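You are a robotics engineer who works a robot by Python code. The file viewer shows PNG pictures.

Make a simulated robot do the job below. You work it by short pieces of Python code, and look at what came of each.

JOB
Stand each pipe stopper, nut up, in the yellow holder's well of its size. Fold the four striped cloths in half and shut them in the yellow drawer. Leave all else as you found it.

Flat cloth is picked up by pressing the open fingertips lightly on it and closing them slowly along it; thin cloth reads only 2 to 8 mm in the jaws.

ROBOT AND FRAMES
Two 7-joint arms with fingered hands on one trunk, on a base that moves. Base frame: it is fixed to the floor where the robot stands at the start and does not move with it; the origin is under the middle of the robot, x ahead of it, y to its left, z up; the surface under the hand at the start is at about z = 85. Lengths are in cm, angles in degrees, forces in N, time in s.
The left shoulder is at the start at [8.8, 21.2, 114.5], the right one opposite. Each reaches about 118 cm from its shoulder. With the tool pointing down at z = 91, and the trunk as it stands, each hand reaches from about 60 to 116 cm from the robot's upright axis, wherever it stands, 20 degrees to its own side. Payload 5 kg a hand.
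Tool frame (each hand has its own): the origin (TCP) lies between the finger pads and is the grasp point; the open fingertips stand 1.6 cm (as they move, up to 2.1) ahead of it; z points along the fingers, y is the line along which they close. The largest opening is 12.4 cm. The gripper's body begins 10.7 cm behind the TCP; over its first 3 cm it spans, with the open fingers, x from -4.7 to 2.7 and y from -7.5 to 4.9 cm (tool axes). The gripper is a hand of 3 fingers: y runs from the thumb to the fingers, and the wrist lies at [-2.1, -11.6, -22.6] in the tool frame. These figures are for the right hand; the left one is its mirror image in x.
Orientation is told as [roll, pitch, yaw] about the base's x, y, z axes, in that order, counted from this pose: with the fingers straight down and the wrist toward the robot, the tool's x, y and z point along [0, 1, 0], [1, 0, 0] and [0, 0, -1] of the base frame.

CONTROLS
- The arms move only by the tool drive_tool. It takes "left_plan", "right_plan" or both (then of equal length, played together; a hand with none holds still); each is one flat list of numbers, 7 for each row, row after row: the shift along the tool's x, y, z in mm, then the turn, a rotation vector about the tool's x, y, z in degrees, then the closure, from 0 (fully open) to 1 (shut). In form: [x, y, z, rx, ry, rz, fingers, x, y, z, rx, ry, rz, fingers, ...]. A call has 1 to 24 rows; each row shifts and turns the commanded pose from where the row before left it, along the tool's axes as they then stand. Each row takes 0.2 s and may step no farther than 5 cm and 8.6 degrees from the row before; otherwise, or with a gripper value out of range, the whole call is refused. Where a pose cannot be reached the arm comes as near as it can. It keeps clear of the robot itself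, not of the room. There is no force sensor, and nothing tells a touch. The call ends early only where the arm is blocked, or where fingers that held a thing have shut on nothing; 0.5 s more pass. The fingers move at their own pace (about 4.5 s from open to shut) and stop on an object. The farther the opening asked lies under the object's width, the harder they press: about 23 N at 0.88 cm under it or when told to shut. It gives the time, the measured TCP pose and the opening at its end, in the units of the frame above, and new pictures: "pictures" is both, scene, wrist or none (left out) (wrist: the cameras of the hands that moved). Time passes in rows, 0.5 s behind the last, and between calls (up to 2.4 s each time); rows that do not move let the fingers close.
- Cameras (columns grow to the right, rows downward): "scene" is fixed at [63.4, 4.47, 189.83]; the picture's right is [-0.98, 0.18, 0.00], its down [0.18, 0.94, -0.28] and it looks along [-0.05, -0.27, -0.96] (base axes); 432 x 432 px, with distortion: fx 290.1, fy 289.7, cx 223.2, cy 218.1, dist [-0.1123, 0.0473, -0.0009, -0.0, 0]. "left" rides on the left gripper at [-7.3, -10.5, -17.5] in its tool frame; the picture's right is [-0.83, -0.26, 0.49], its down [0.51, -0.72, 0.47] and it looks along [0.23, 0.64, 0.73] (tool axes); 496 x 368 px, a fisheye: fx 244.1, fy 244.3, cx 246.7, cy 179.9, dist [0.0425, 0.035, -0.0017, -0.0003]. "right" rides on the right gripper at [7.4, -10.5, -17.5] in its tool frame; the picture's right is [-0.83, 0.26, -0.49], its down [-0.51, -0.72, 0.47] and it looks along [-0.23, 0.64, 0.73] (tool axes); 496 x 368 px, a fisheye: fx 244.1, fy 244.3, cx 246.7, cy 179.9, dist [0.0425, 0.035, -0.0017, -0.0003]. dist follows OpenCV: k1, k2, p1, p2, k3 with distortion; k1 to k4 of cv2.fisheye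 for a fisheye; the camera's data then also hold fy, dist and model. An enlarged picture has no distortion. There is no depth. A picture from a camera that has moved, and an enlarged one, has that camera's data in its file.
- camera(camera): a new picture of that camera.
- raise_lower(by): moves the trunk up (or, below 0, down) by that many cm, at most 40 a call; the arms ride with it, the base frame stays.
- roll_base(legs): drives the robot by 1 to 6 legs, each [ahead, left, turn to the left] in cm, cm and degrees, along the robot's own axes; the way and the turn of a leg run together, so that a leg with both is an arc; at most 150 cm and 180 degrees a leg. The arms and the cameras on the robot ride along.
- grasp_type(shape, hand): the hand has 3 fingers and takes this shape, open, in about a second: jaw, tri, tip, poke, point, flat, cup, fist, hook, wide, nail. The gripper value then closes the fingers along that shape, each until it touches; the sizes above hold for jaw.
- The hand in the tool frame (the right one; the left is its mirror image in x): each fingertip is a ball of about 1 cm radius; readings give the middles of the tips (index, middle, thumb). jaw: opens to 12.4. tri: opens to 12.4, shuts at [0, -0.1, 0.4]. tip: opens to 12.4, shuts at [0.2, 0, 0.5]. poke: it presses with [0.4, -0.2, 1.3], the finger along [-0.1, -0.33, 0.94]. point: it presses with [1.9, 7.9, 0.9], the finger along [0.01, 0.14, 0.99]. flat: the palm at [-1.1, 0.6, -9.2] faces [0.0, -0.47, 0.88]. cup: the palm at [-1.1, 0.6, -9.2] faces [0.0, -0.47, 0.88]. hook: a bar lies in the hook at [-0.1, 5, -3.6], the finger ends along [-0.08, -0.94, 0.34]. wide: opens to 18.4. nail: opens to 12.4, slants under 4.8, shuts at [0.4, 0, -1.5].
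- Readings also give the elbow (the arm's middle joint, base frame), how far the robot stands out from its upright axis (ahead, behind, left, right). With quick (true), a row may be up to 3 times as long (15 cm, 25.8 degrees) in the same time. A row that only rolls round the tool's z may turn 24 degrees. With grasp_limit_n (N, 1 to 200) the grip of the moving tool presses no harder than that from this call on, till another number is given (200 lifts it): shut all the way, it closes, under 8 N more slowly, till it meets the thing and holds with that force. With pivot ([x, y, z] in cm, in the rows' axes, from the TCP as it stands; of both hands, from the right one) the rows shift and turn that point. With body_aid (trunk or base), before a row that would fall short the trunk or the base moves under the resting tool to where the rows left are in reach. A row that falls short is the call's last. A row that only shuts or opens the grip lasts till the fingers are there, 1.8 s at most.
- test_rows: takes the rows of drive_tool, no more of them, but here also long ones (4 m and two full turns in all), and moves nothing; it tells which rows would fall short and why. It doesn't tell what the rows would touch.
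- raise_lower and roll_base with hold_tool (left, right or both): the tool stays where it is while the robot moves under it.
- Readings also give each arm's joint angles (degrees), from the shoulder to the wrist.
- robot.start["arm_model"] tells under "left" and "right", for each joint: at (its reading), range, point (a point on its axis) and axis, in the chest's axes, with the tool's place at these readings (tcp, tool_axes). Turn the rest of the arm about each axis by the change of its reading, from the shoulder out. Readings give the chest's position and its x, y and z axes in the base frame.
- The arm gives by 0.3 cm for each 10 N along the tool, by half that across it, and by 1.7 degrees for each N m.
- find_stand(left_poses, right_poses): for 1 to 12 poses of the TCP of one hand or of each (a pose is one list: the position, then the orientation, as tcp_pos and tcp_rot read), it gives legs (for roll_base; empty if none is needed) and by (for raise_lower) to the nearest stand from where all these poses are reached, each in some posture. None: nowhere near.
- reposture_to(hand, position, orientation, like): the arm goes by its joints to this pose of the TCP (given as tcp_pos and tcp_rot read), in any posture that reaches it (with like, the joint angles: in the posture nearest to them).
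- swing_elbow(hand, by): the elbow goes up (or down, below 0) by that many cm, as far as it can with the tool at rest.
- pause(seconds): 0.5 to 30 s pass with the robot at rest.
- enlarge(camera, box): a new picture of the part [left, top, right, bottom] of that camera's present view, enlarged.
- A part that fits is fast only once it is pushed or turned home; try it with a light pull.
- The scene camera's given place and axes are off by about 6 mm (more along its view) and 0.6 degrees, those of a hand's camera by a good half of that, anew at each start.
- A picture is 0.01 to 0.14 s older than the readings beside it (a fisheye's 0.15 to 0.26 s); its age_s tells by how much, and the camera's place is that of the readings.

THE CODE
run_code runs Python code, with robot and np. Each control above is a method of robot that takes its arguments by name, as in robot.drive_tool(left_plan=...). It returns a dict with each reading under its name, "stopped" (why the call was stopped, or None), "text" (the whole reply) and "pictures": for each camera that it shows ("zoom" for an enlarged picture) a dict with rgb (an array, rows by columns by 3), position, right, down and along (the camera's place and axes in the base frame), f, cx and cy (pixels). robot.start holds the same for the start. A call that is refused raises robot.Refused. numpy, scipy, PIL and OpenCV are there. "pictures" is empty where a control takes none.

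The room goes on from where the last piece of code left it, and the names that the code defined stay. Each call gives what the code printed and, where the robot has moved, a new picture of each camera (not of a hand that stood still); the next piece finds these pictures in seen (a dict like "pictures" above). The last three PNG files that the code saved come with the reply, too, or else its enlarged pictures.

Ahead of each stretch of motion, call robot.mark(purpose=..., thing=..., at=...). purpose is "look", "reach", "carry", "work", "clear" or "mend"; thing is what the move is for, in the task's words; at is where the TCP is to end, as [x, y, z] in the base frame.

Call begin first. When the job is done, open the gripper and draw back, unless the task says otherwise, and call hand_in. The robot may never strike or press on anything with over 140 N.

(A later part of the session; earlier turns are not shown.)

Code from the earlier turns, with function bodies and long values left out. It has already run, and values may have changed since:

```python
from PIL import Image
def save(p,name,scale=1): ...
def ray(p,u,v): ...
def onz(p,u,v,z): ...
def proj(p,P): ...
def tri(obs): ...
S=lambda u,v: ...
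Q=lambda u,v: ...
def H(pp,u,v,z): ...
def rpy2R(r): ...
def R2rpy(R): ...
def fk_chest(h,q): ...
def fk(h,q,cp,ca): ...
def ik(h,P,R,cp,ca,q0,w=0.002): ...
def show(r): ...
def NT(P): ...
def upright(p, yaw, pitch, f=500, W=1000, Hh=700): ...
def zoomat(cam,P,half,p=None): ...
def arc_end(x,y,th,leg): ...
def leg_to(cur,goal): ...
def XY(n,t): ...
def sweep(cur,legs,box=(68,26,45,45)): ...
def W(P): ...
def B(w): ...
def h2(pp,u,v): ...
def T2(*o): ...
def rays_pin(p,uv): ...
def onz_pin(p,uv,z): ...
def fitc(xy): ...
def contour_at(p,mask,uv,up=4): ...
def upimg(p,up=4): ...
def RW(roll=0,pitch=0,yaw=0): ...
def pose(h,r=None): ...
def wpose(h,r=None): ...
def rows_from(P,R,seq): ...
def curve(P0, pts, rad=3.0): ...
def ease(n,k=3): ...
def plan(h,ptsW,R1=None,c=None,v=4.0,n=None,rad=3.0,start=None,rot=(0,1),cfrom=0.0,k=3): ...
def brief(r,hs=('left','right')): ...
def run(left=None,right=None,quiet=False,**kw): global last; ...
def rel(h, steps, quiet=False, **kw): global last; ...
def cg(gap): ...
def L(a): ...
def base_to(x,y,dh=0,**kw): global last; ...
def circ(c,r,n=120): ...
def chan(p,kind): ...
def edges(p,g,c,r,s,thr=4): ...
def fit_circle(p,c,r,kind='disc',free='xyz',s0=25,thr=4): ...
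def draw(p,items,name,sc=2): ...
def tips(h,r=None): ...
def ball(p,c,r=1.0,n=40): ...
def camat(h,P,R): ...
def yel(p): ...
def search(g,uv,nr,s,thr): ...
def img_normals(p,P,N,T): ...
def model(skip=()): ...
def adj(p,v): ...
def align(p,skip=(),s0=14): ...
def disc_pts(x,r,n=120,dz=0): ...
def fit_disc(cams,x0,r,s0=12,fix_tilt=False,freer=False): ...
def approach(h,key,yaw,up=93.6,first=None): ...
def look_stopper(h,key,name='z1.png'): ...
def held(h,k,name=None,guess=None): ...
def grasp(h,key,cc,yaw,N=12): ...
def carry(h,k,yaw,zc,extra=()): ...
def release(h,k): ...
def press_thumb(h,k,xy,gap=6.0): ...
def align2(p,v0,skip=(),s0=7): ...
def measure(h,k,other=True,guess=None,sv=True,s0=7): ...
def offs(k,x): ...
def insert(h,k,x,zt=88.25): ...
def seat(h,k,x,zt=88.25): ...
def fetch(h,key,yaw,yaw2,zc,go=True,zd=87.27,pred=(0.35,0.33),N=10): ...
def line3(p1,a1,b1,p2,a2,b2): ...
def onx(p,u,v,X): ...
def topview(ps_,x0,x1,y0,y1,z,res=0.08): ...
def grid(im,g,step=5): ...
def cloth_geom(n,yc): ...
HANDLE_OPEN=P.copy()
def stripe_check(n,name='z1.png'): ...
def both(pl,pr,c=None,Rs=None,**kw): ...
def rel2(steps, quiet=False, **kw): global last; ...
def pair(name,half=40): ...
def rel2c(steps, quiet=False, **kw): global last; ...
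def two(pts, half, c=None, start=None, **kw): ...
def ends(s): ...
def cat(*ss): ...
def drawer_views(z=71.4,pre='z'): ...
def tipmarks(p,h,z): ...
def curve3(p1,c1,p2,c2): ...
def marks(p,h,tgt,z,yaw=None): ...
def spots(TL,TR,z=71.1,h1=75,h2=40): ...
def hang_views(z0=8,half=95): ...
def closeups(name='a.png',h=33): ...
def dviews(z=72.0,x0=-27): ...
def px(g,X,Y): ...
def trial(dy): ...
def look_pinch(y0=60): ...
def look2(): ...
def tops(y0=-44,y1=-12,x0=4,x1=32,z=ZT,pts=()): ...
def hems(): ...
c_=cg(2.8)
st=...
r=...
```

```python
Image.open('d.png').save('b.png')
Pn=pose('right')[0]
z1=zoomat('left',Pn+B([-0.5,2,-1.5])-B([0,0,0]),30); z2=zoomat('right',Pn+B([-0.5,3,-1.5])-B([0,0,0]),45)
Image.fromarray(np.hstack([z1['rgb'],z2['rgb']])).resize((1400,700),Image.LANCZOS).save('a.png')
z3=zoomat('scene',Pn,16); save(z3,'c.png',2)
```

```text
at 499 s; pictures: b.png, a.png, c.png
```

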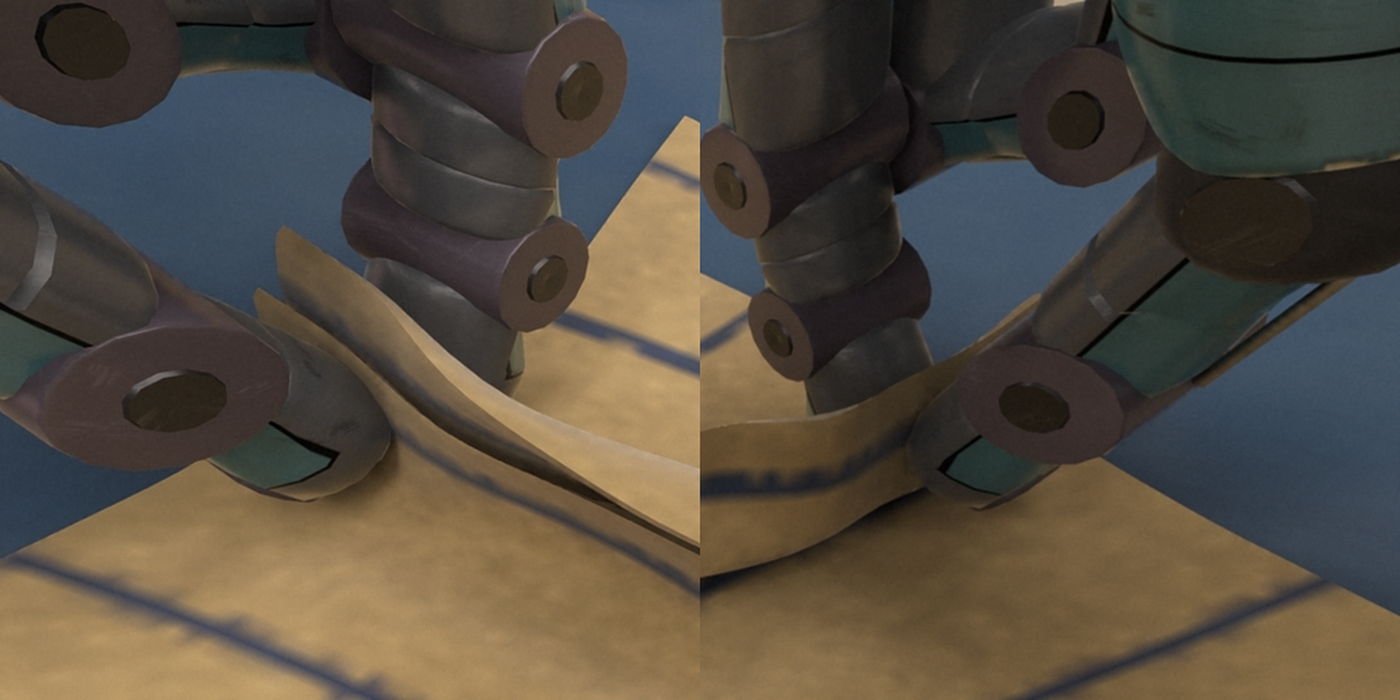

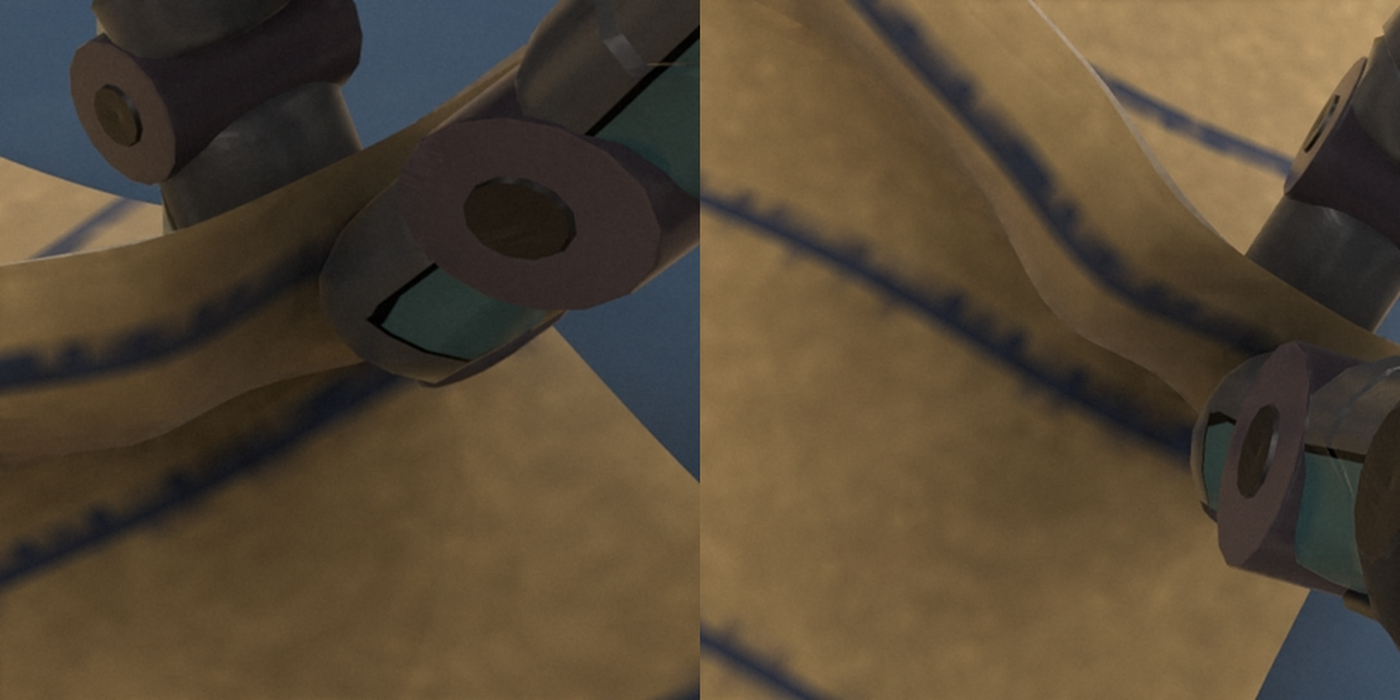

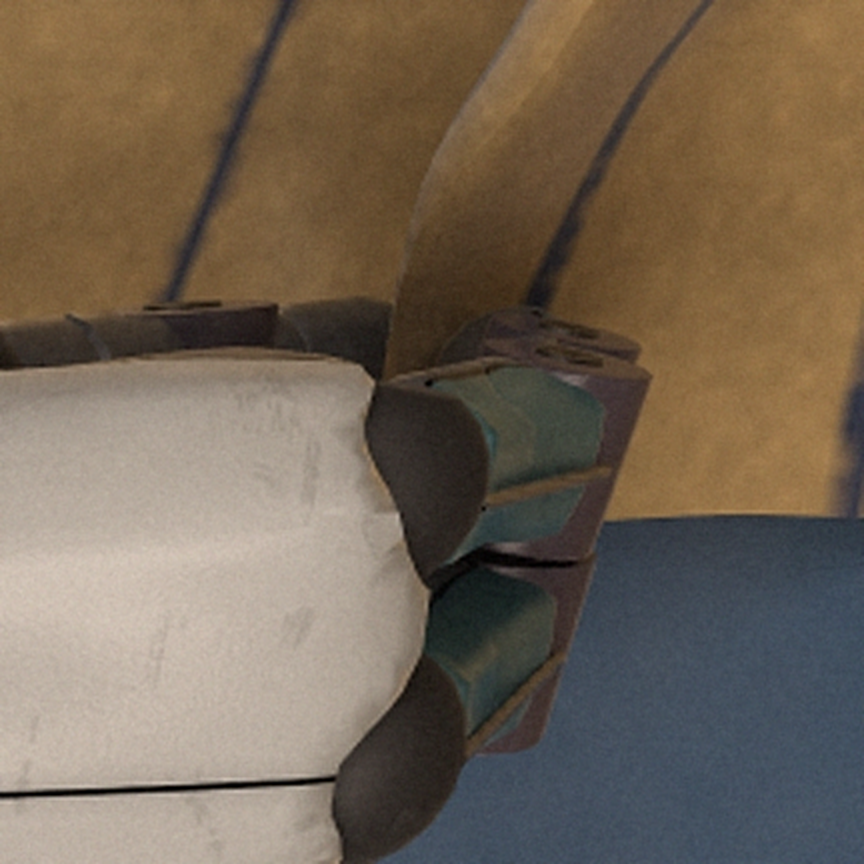

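```python
robot.mark(purpose='work',thing='tan striped cloth',at=L(B([18.5,-17.4,93])))
r=rel2([((0,0,0.9),(0,0,1.0),1.0),((0,0.1,1.3),(0,-0.1,1.4),1.0),((0,0.1,1.2),(0,-0.1,1.4),1.0),((0,0,0.5),(0,0,0.7),1.0)])
_=look2(); a,b,c=hems()
```

```text
left W [ 18.54 -17.15  93.13] [-2.  -0.9 -3.4] gap 1.01 elbow [-28.  14. 121.] t 500.6
right W [ 18.52 -39.16  93.77] [ 1.9  2.  -3.3] gap 1.01 elbow [-36. -49. 115.] t 500.6
at 501 s; pictures: scene, right, left, b.png, a.png, c.png
```

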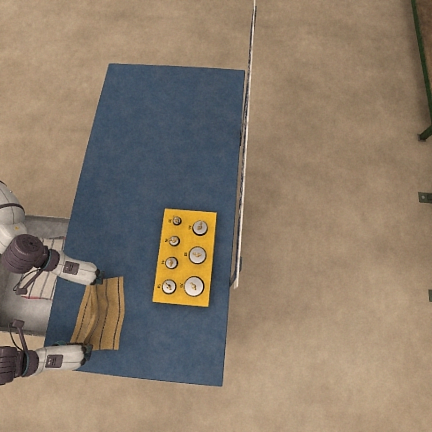

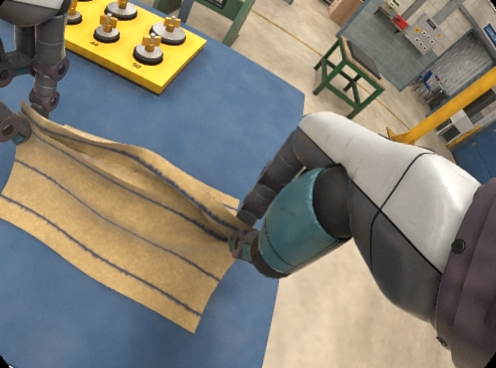

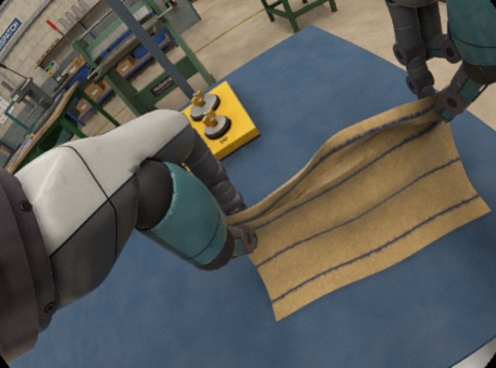

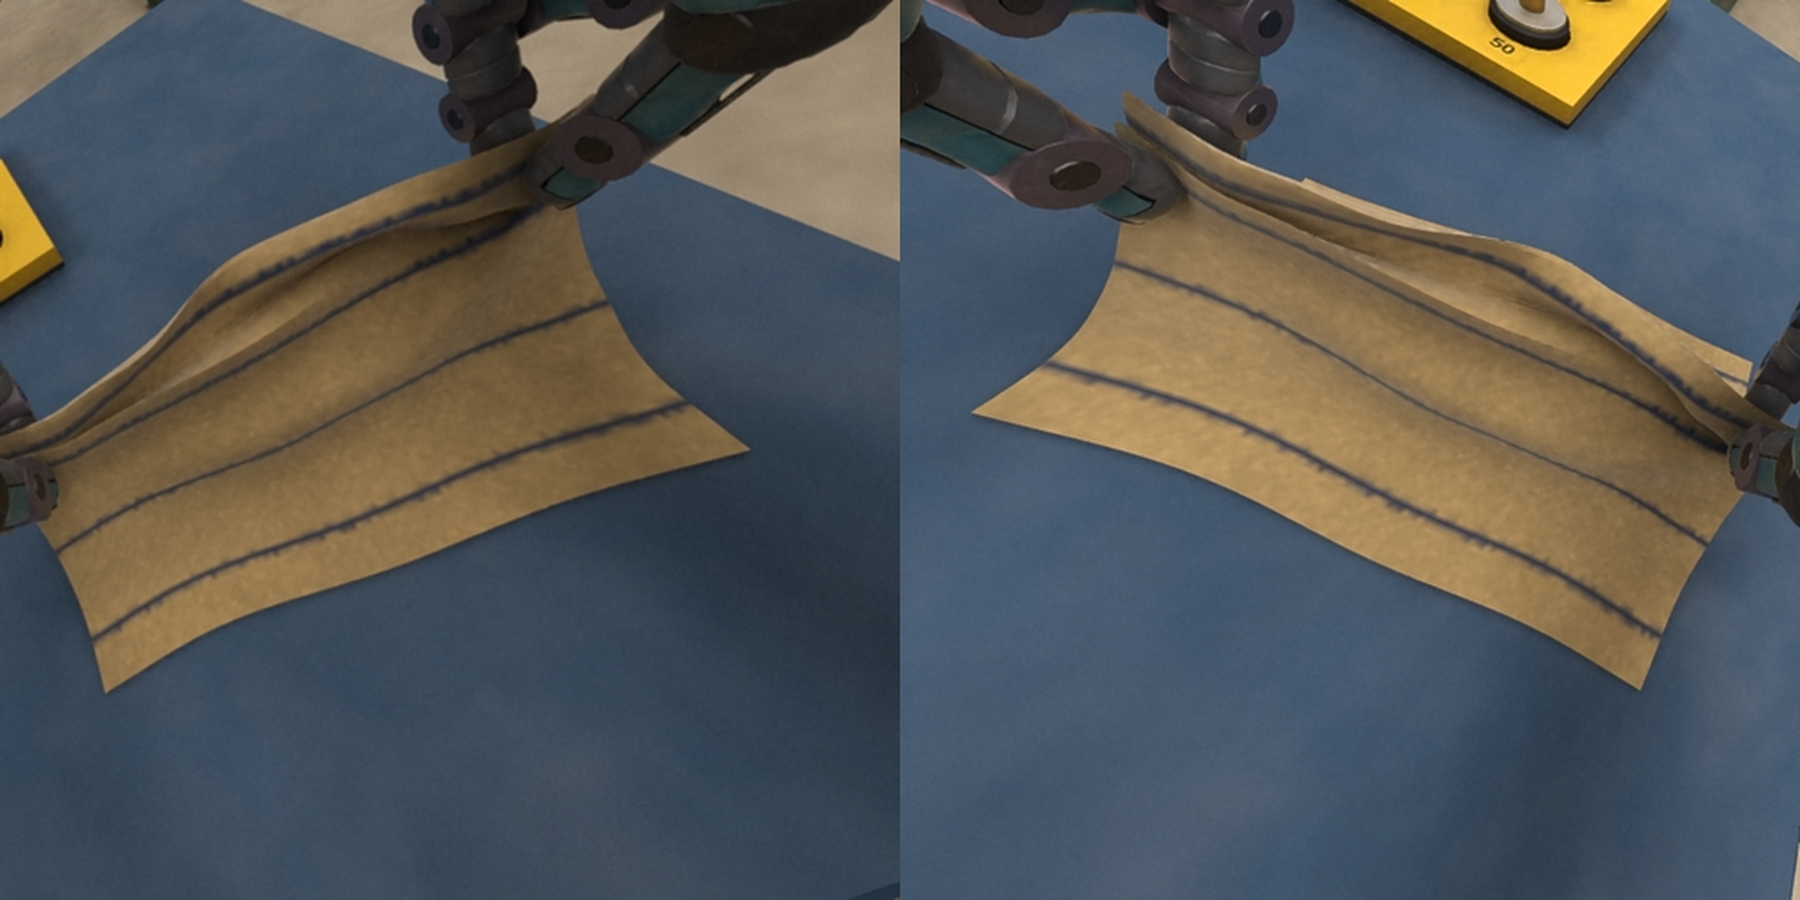

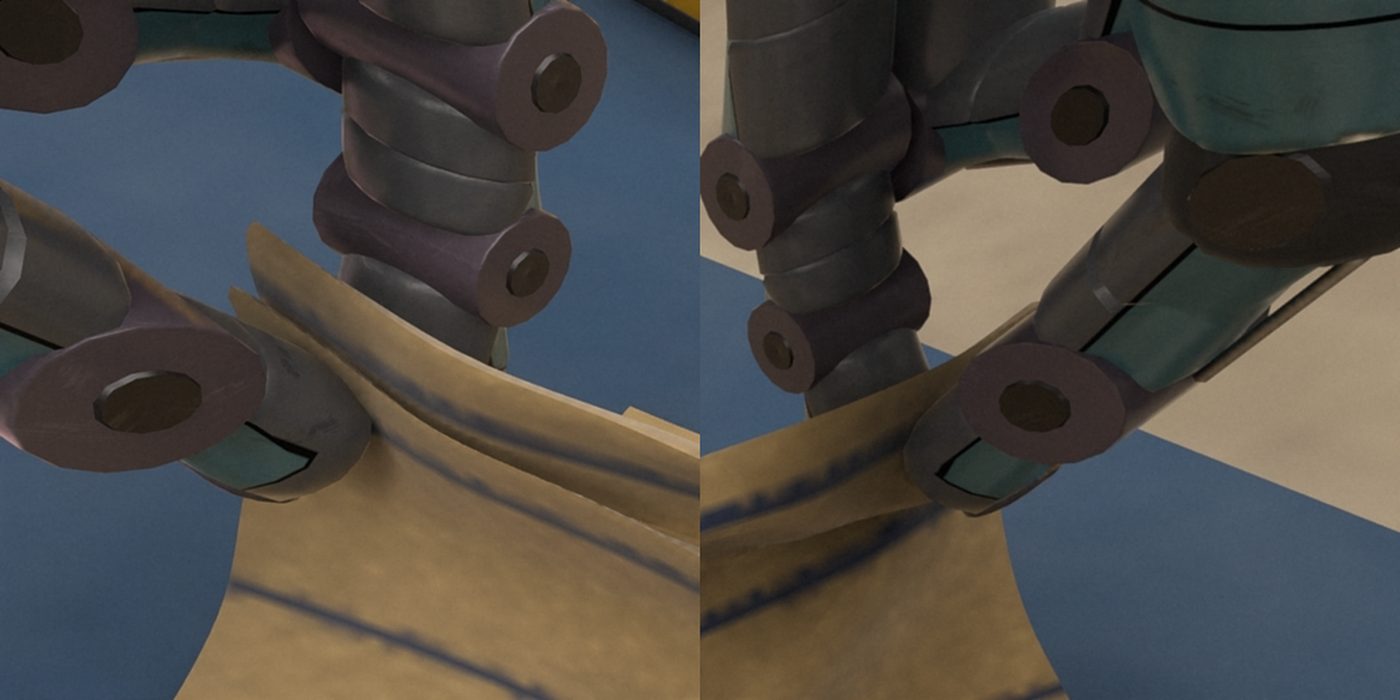

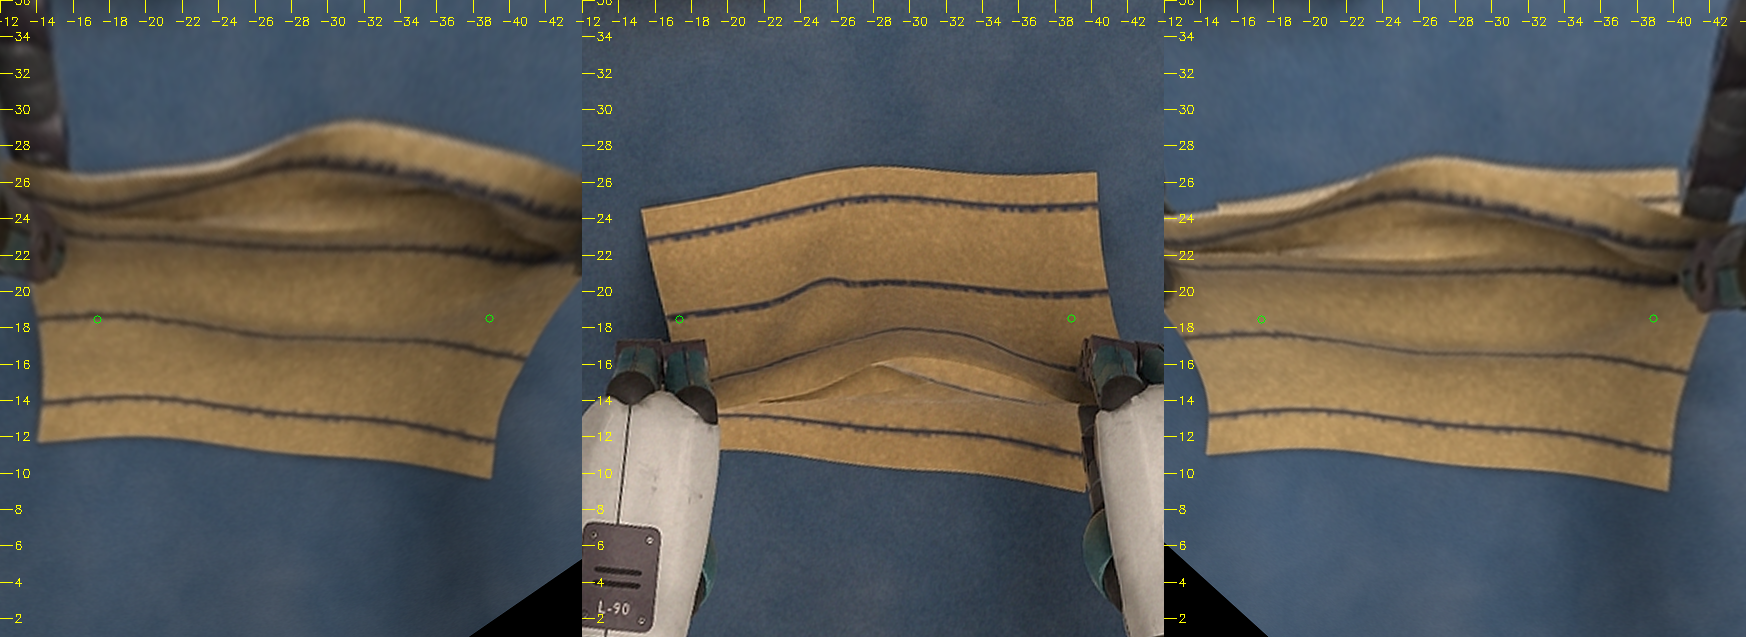

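```python
robot.mark(purpose='carry',thing='tan striped cloth',at=L(B([-4.0,-3.4,86.3])))
RL=RW(-2,-0.5,0); RR=RW(2,1,0)
pl=[[18.5,-17.2,102],[-3.8,-3.4,101.5],[-4.0,-3.4,86.3]]
pr=[[18.5,-39.1,103.2],[-3.8,-25.3,102.9],[-4.0,-25.3,87.9]]
sl,sr=both(pl,pr,1.0,{'left':RL,'right':RR},v=2.8,rad=2.5)
print(len(sl),[round(np.linalg.norm(a[0]-b[0]),2) for a,b in zip(sl,sr)][::3])
for i in (0,len(sl)//2):
    pass
t=robot.test_rows(left_plan=[float(x) for x in rows_from(*pose('left'),sl).ravel()][:168],right_plan=[float(x) for x in rows_from(*pose('right'),sr).ravel()][:168])
print(t['text'][:200])
if t['text'].startswith('every'):
    r=run(left=sl,right=sr)
    _=hang_views(8,110)
```

```text
20 [np.float64(22.01), np.float64(22.05), np.float64(22.18), np.float64(22.15), np.float64(22.12), np.float64(21.96), np.float64(21.96)]
every row is in reach
left fingertips at the last pose, as now bent (base frame): [[121.2, -28.3, 85.9], [122.1, -30.5, 93.3], [123.2, -29.1, 86.1]]
right fingertips at the last pose, as now bent (bas
left W [-4.02 -3.5  86.35] [-2.1 -0.4  0.2] gap 1.01 elbow [-36.  38. 116.] t 505.1
right W [ -4.03 -25.27  87.92] [ 2.   1.  -0.1] gap 1.01 elbow [-49. -57. 107.] t 505.1
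at 505 s; pictures: scene, right, left, a.png, b.png, c.png
```

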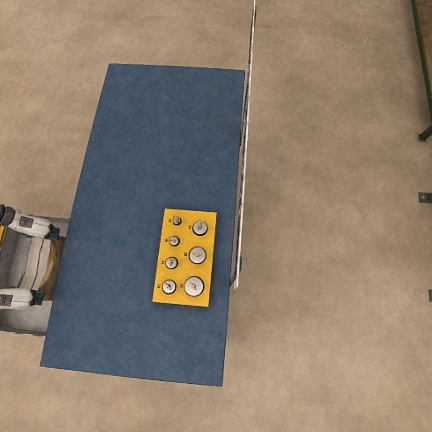

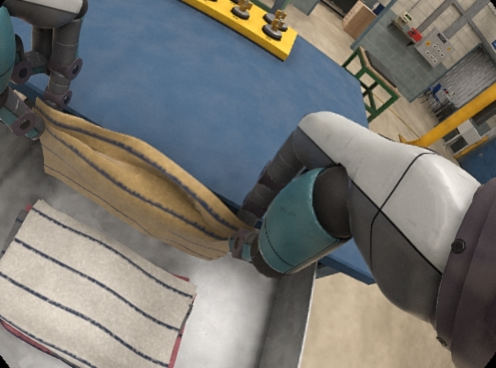

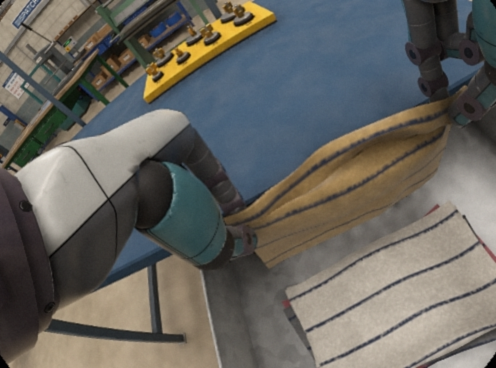

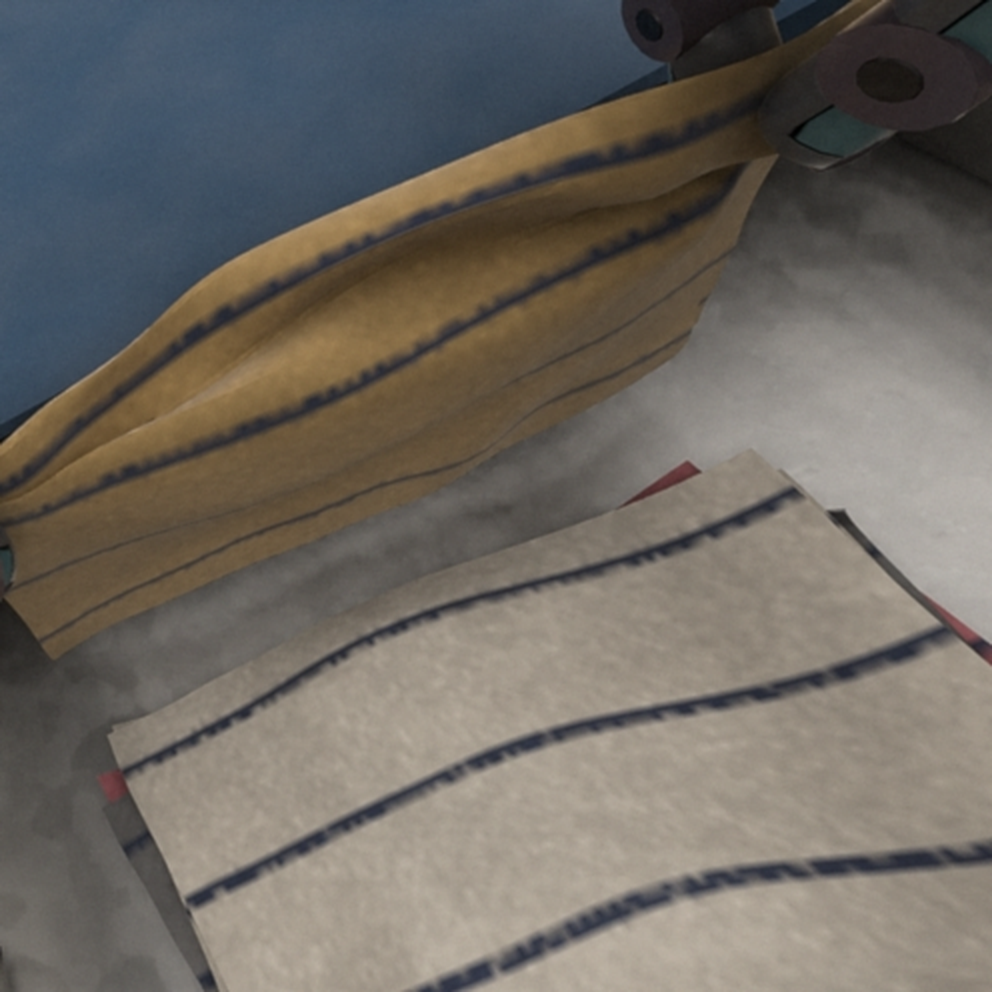

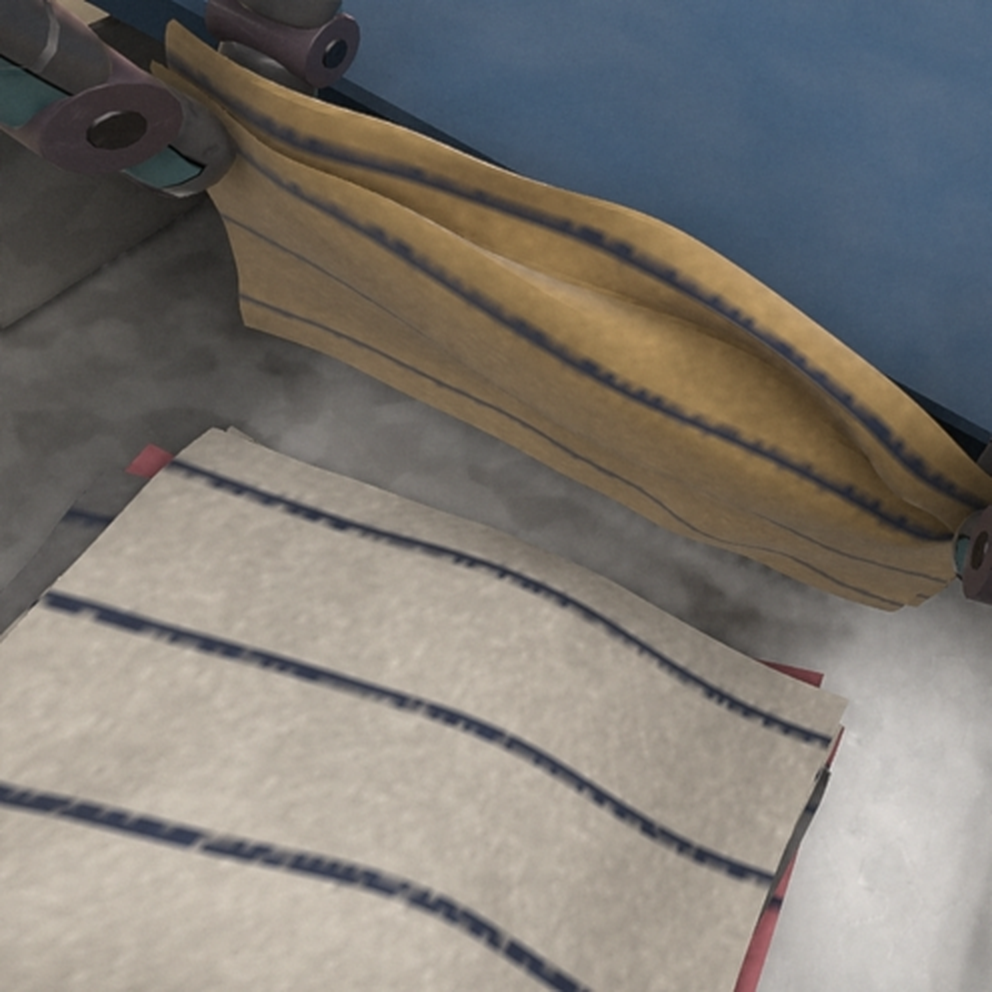

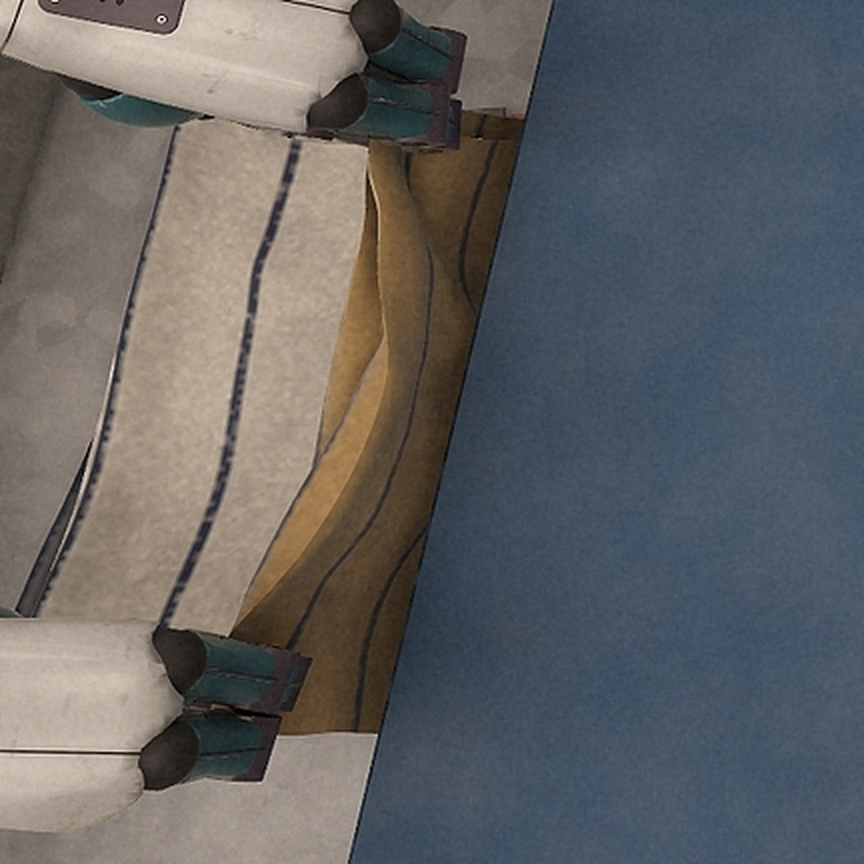

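```python
a,b,c=_
print(T2((a,53,658),(b,245,325)),T2((a,682,350),(b,890,610)))
print('white hem',T2((a,110,725),(b,217,428)),T2((a,750,449),(b,848,700)))
z1=zoomat('left',B([-4,-26.5,75]),22); z2=zoomat('right',B([-4,-26.5,75]),26)
Image.fromarray(np.hstack([z1['rgb'],z2['rgb']])).resize((1400,700),Image.LANCZOS).save('a.png')
```

```text
(array([-4.1 , -0.81, 74.39]), array([0.15, 0.15])) (array([ -2.92, -26.63,  72.53]), array([0.04, 0.04]))
white hem (array([-6.72, -1.38, 71.59]), array([0.3, 0.3])) (array([ -6.21, -27.07,  69.41]), array([0.16, 0.16]))
at 506 s; pictures: a.png
```

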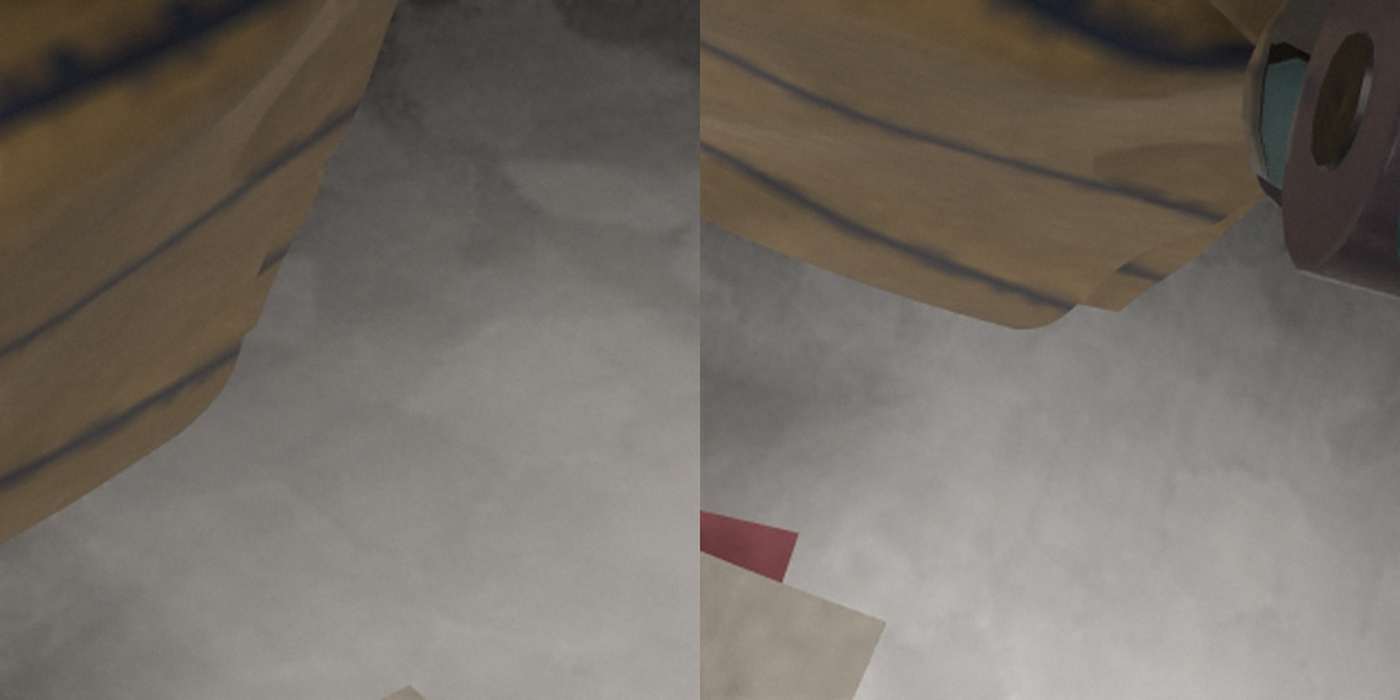

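```python
robot.mark(purpose='carry',thing='tan striped cloth',at=L(B([-17,-3.5,75.8])))
pl=[[-4.4,-3.5,83.3],[-7.6,-3.5,81.4],[-11.5,-3.5,78.9],[-15.2,-3.5,76.8],[-17.0,-3.5,75.9]]
pr=[[-4.4,-25.3,85.3],[-7.8,-25.3,83.2],[-12.2,-25.3,80.2],[-16.6,-25.3,77.3],[-18.7,-25.3,75.9]]
sl,sr=both(pl,pr,1.0,{'left':RL,'right':RR},v=1.5,rad=1.5)
print(len(sl))
r=run(left=sl,right=sr)
_=dviews(72.5)
```

```text
16
left W [-17.04  -3.42  75.76] [-2.1 -0.8  0. ] gap 1.01 elbow [-42.  40. 110.] t 509.2
right W [-18.71 -25.41  75.92] [2.  1.  0.4] gap 0.98 elbow [-59. -61. 104.] t 509.2
at 509 s; pictures: scene, right, left, b.png, c.png, a.png
```

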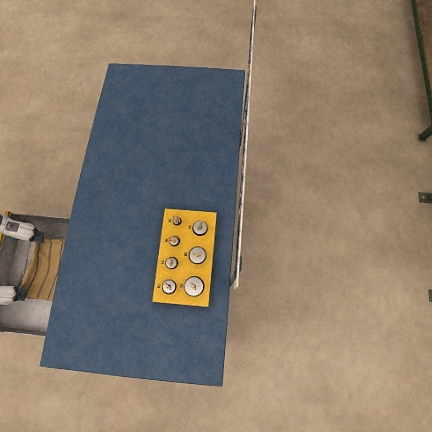

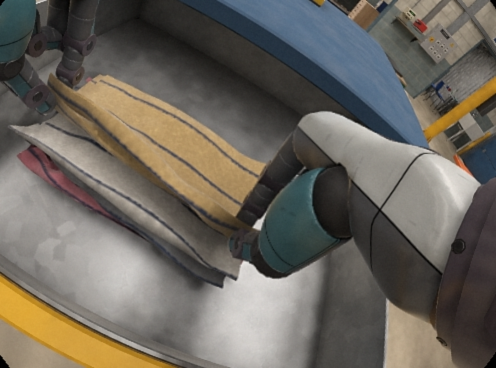

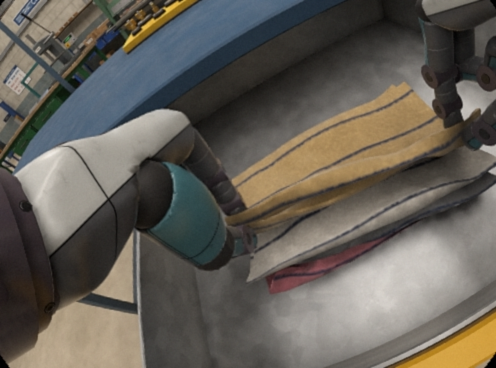

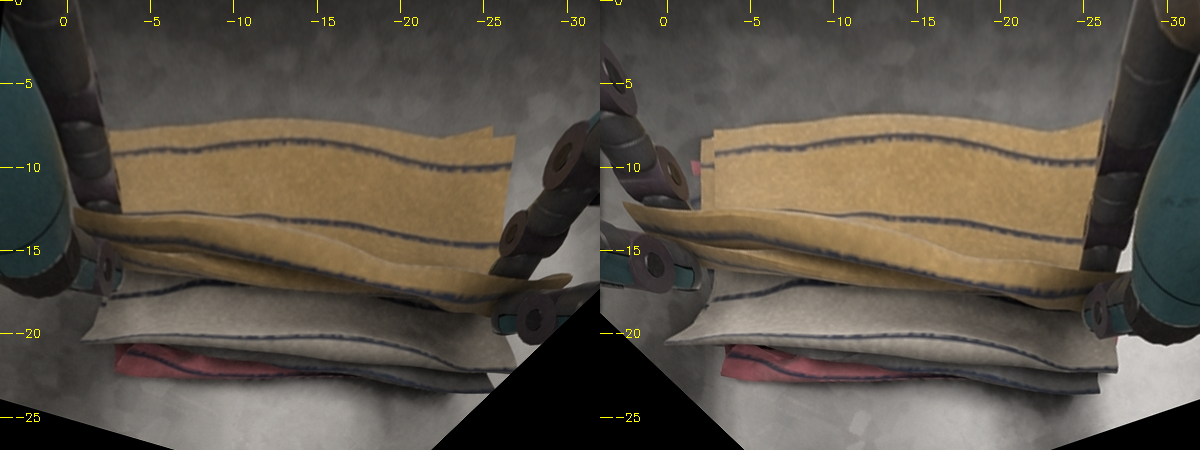

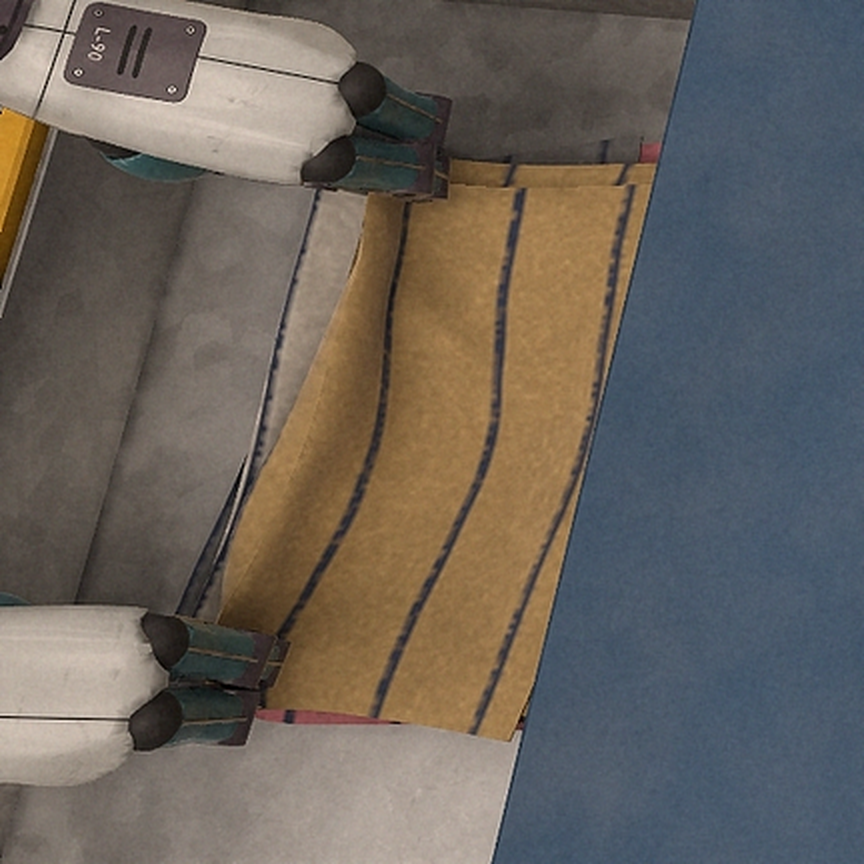

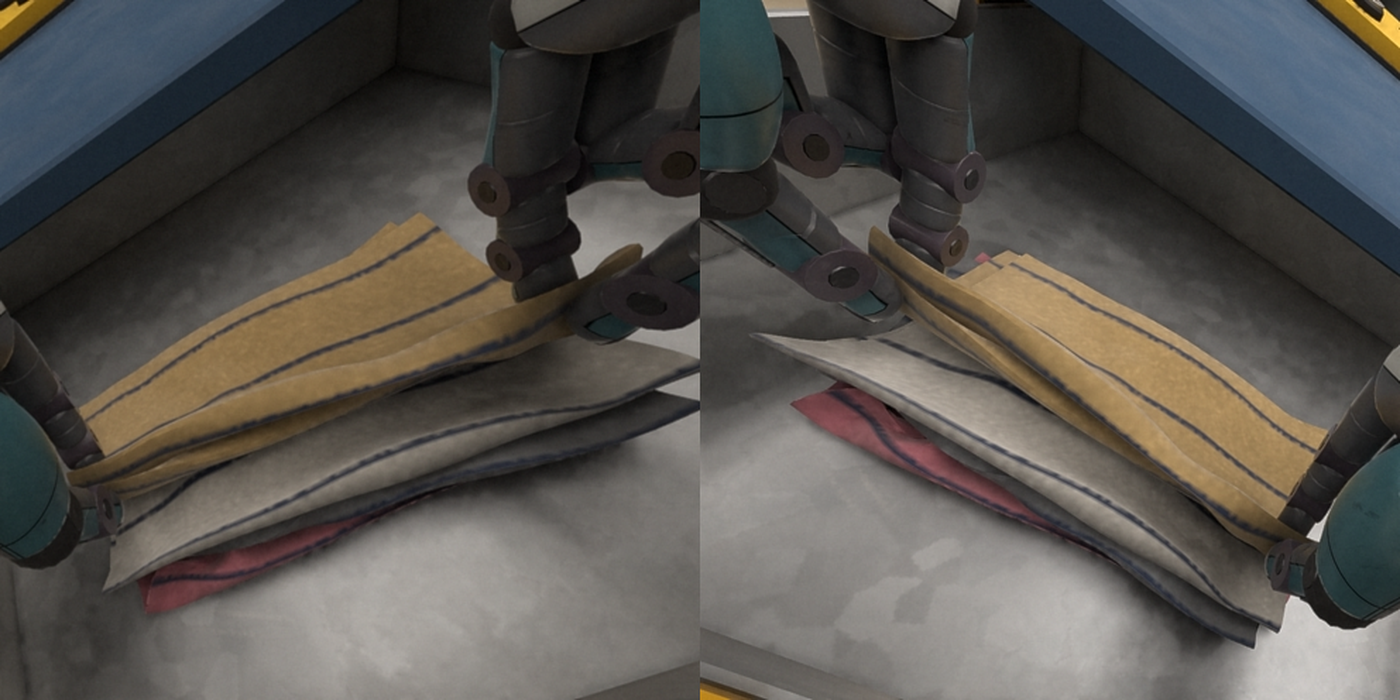

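```python
robot.mark(purpose='clear',thing='tan striped cloth',at=L(B([-21.3,-3.5,83])))
c1,c2=cg(2.0),cg(2.4)
st=[((-0.3,0,0,1.0),(-0.2,0,0,1.0)),((-0.4,0,0,c1),(-0.3,0,0,c1)),((-0.5,0,0.1,c2),(-0.4,0,0,c2)),((-0.9,0,0.2,c2),(-0.6,0,0.1,c2)),((-1.1,0,0.1,c2),(-0.8,0,0.1,c2)),((-1.0,0,0,c2),(-0.6,0,0,c2)),((-0.6,0,0.1,c2),(-0.3,0,0.1,c2)),((0,0,1.0,c2),(0,0,1.0,c2)),((0,0,2.2,c2),(0,0,2.2,c2)),((0.2,0,2.4,c2),(0.2,0,2.4,c2)),((0.2,0,1.2,c2),(0.2,0,1.2,c2))]
r=rel2c(st,grasp_limit_n=200)
_=dviews(72.5)
```

```text
left W [-21.5   -3.45  83.17] [-2.2 -0.7  0.1] gap 2.49 elbow [-42.  42. 112.] t 512.0
right W [-21.52 -25.35  83.01] [1.9 1.  0.3] gap 2.21 elbow [-60. -63. 106.] t 512.0
at 512 s; pictures: scene, right, left, b.png, c.png, a.png
```

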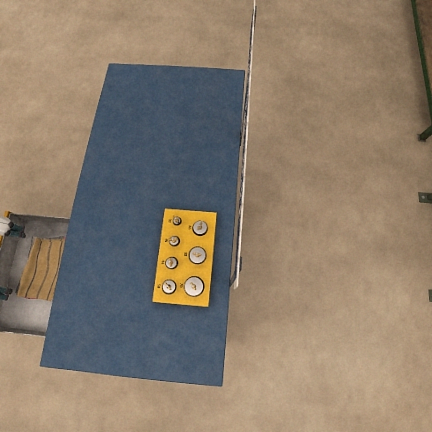

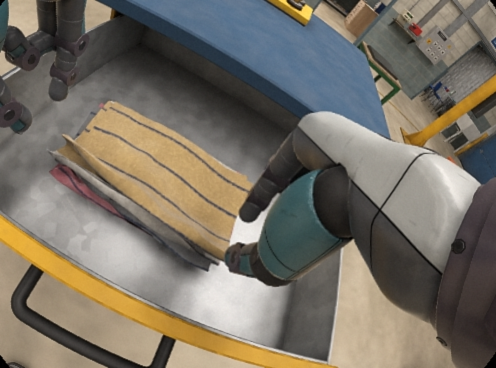

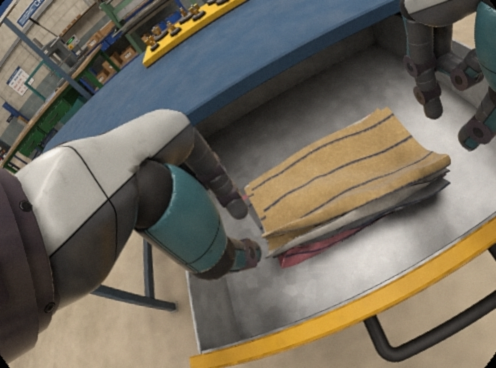

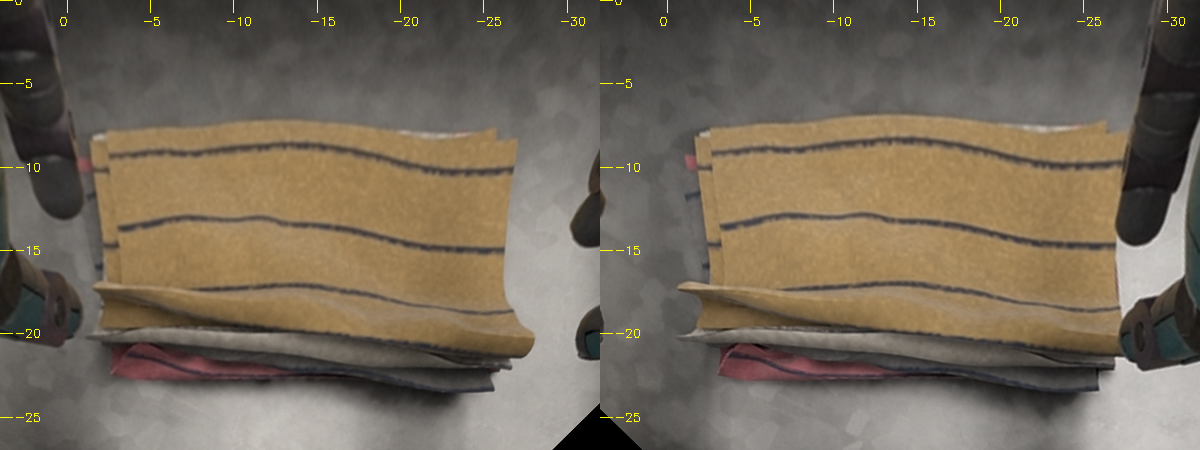

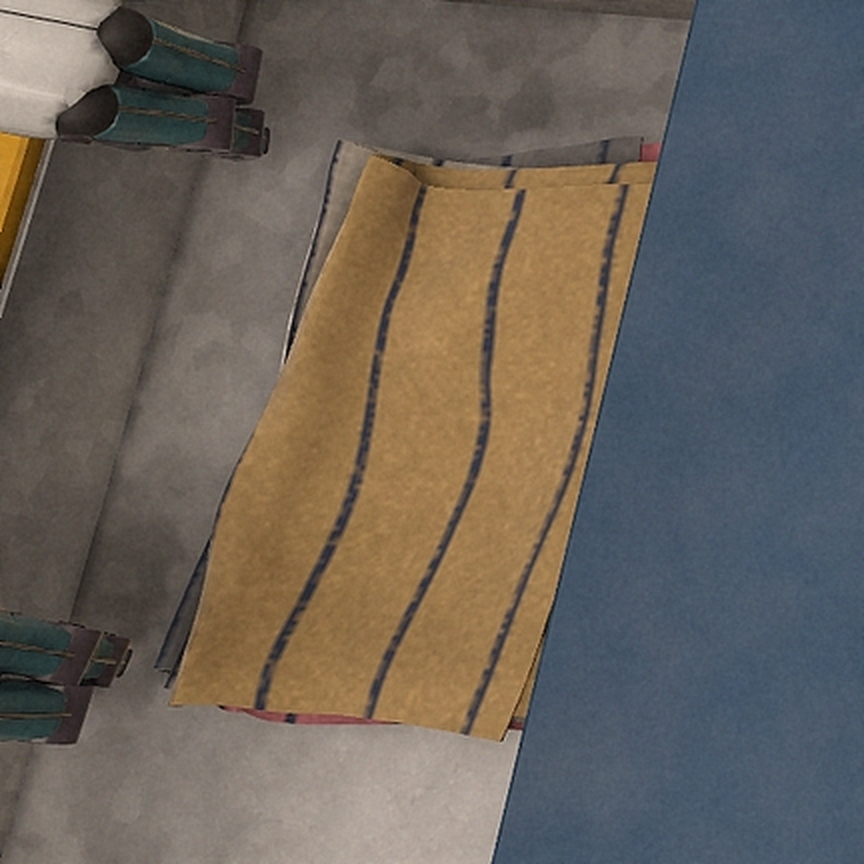

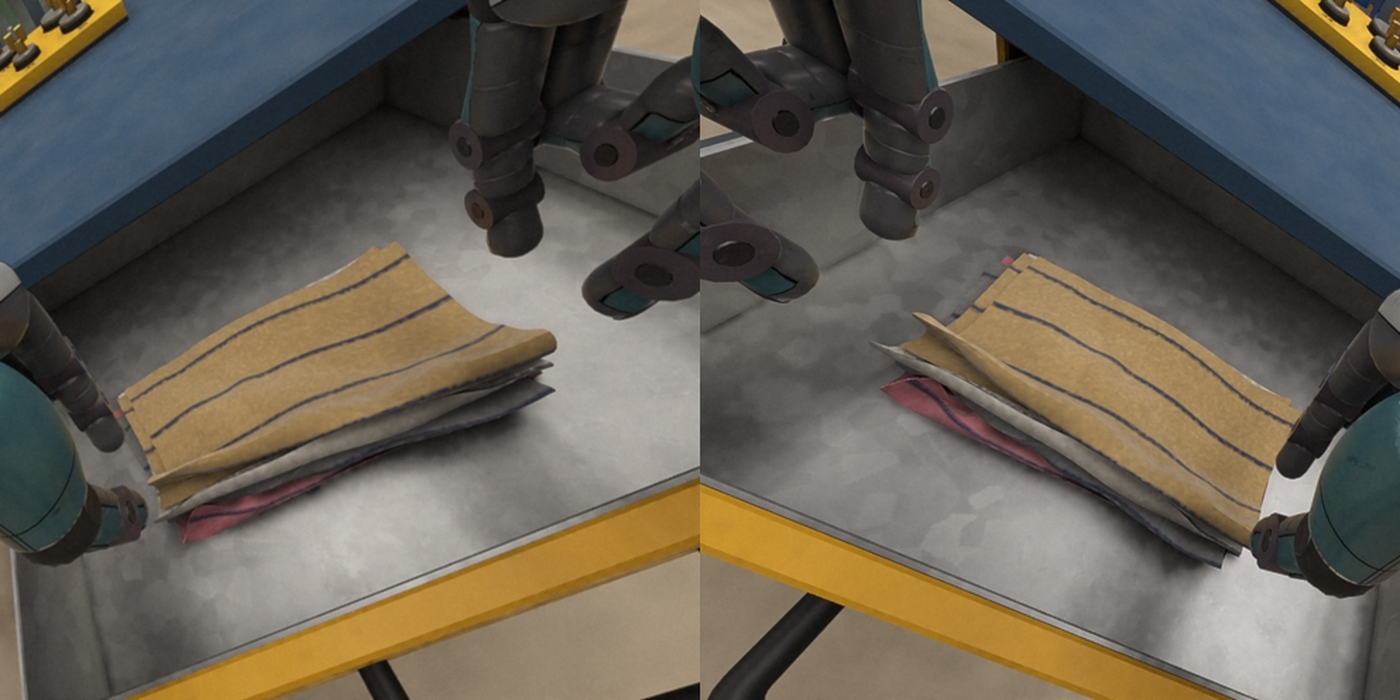

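```python
pb,pa,c=_
k_=496/350
print('left crest',T2((pa,(916-700)*k_,315*k_),(c,373,153)), T2((pa,(916-700)*k_,315*k_),(pb,152*k_,474*k_)))
print('right crest',T2((pb,555*k_,340*k_),(c,172,704)))
print('left low crest',T2((pa,(897-700)*k_,347*k_),(pb,160*k_,510*k_)))
print('hem L',T2((pa,(1027-700)*k_,254*k_),(pb,133*k_,386*k_)))
z1=zoomat('right',B([-19,-3,74.5]),30); z2=zoomat('left',B([-21,-25,74.5]),30)
Image.fromarray(np.hstack([z1['rgb'],z2['rgb']])).resize((1400,700),Image.LANCZOS).save('a.png')
print(HANDLE_OPEN)
```

```text
left crest (array([-18.78,  -2.51,  75.4 ]), array([0.16, 0.16])) (array([-19.16,  -3.37,  76.63]), array([0.19, 0.19]))
right crest (array([-21.72, -26.71,  74.5 ]), array([0.11, 0.11]))
left low crest (array([-19.82,  -1.93,  72.83]), array([0.08, 0.08]))
hem L (array([-11.32,  -4.18,  76.38]), array([0.03, 0.03]))
[-35.48 -16.68  74.51]
at 512 s; pictures: a.png
```

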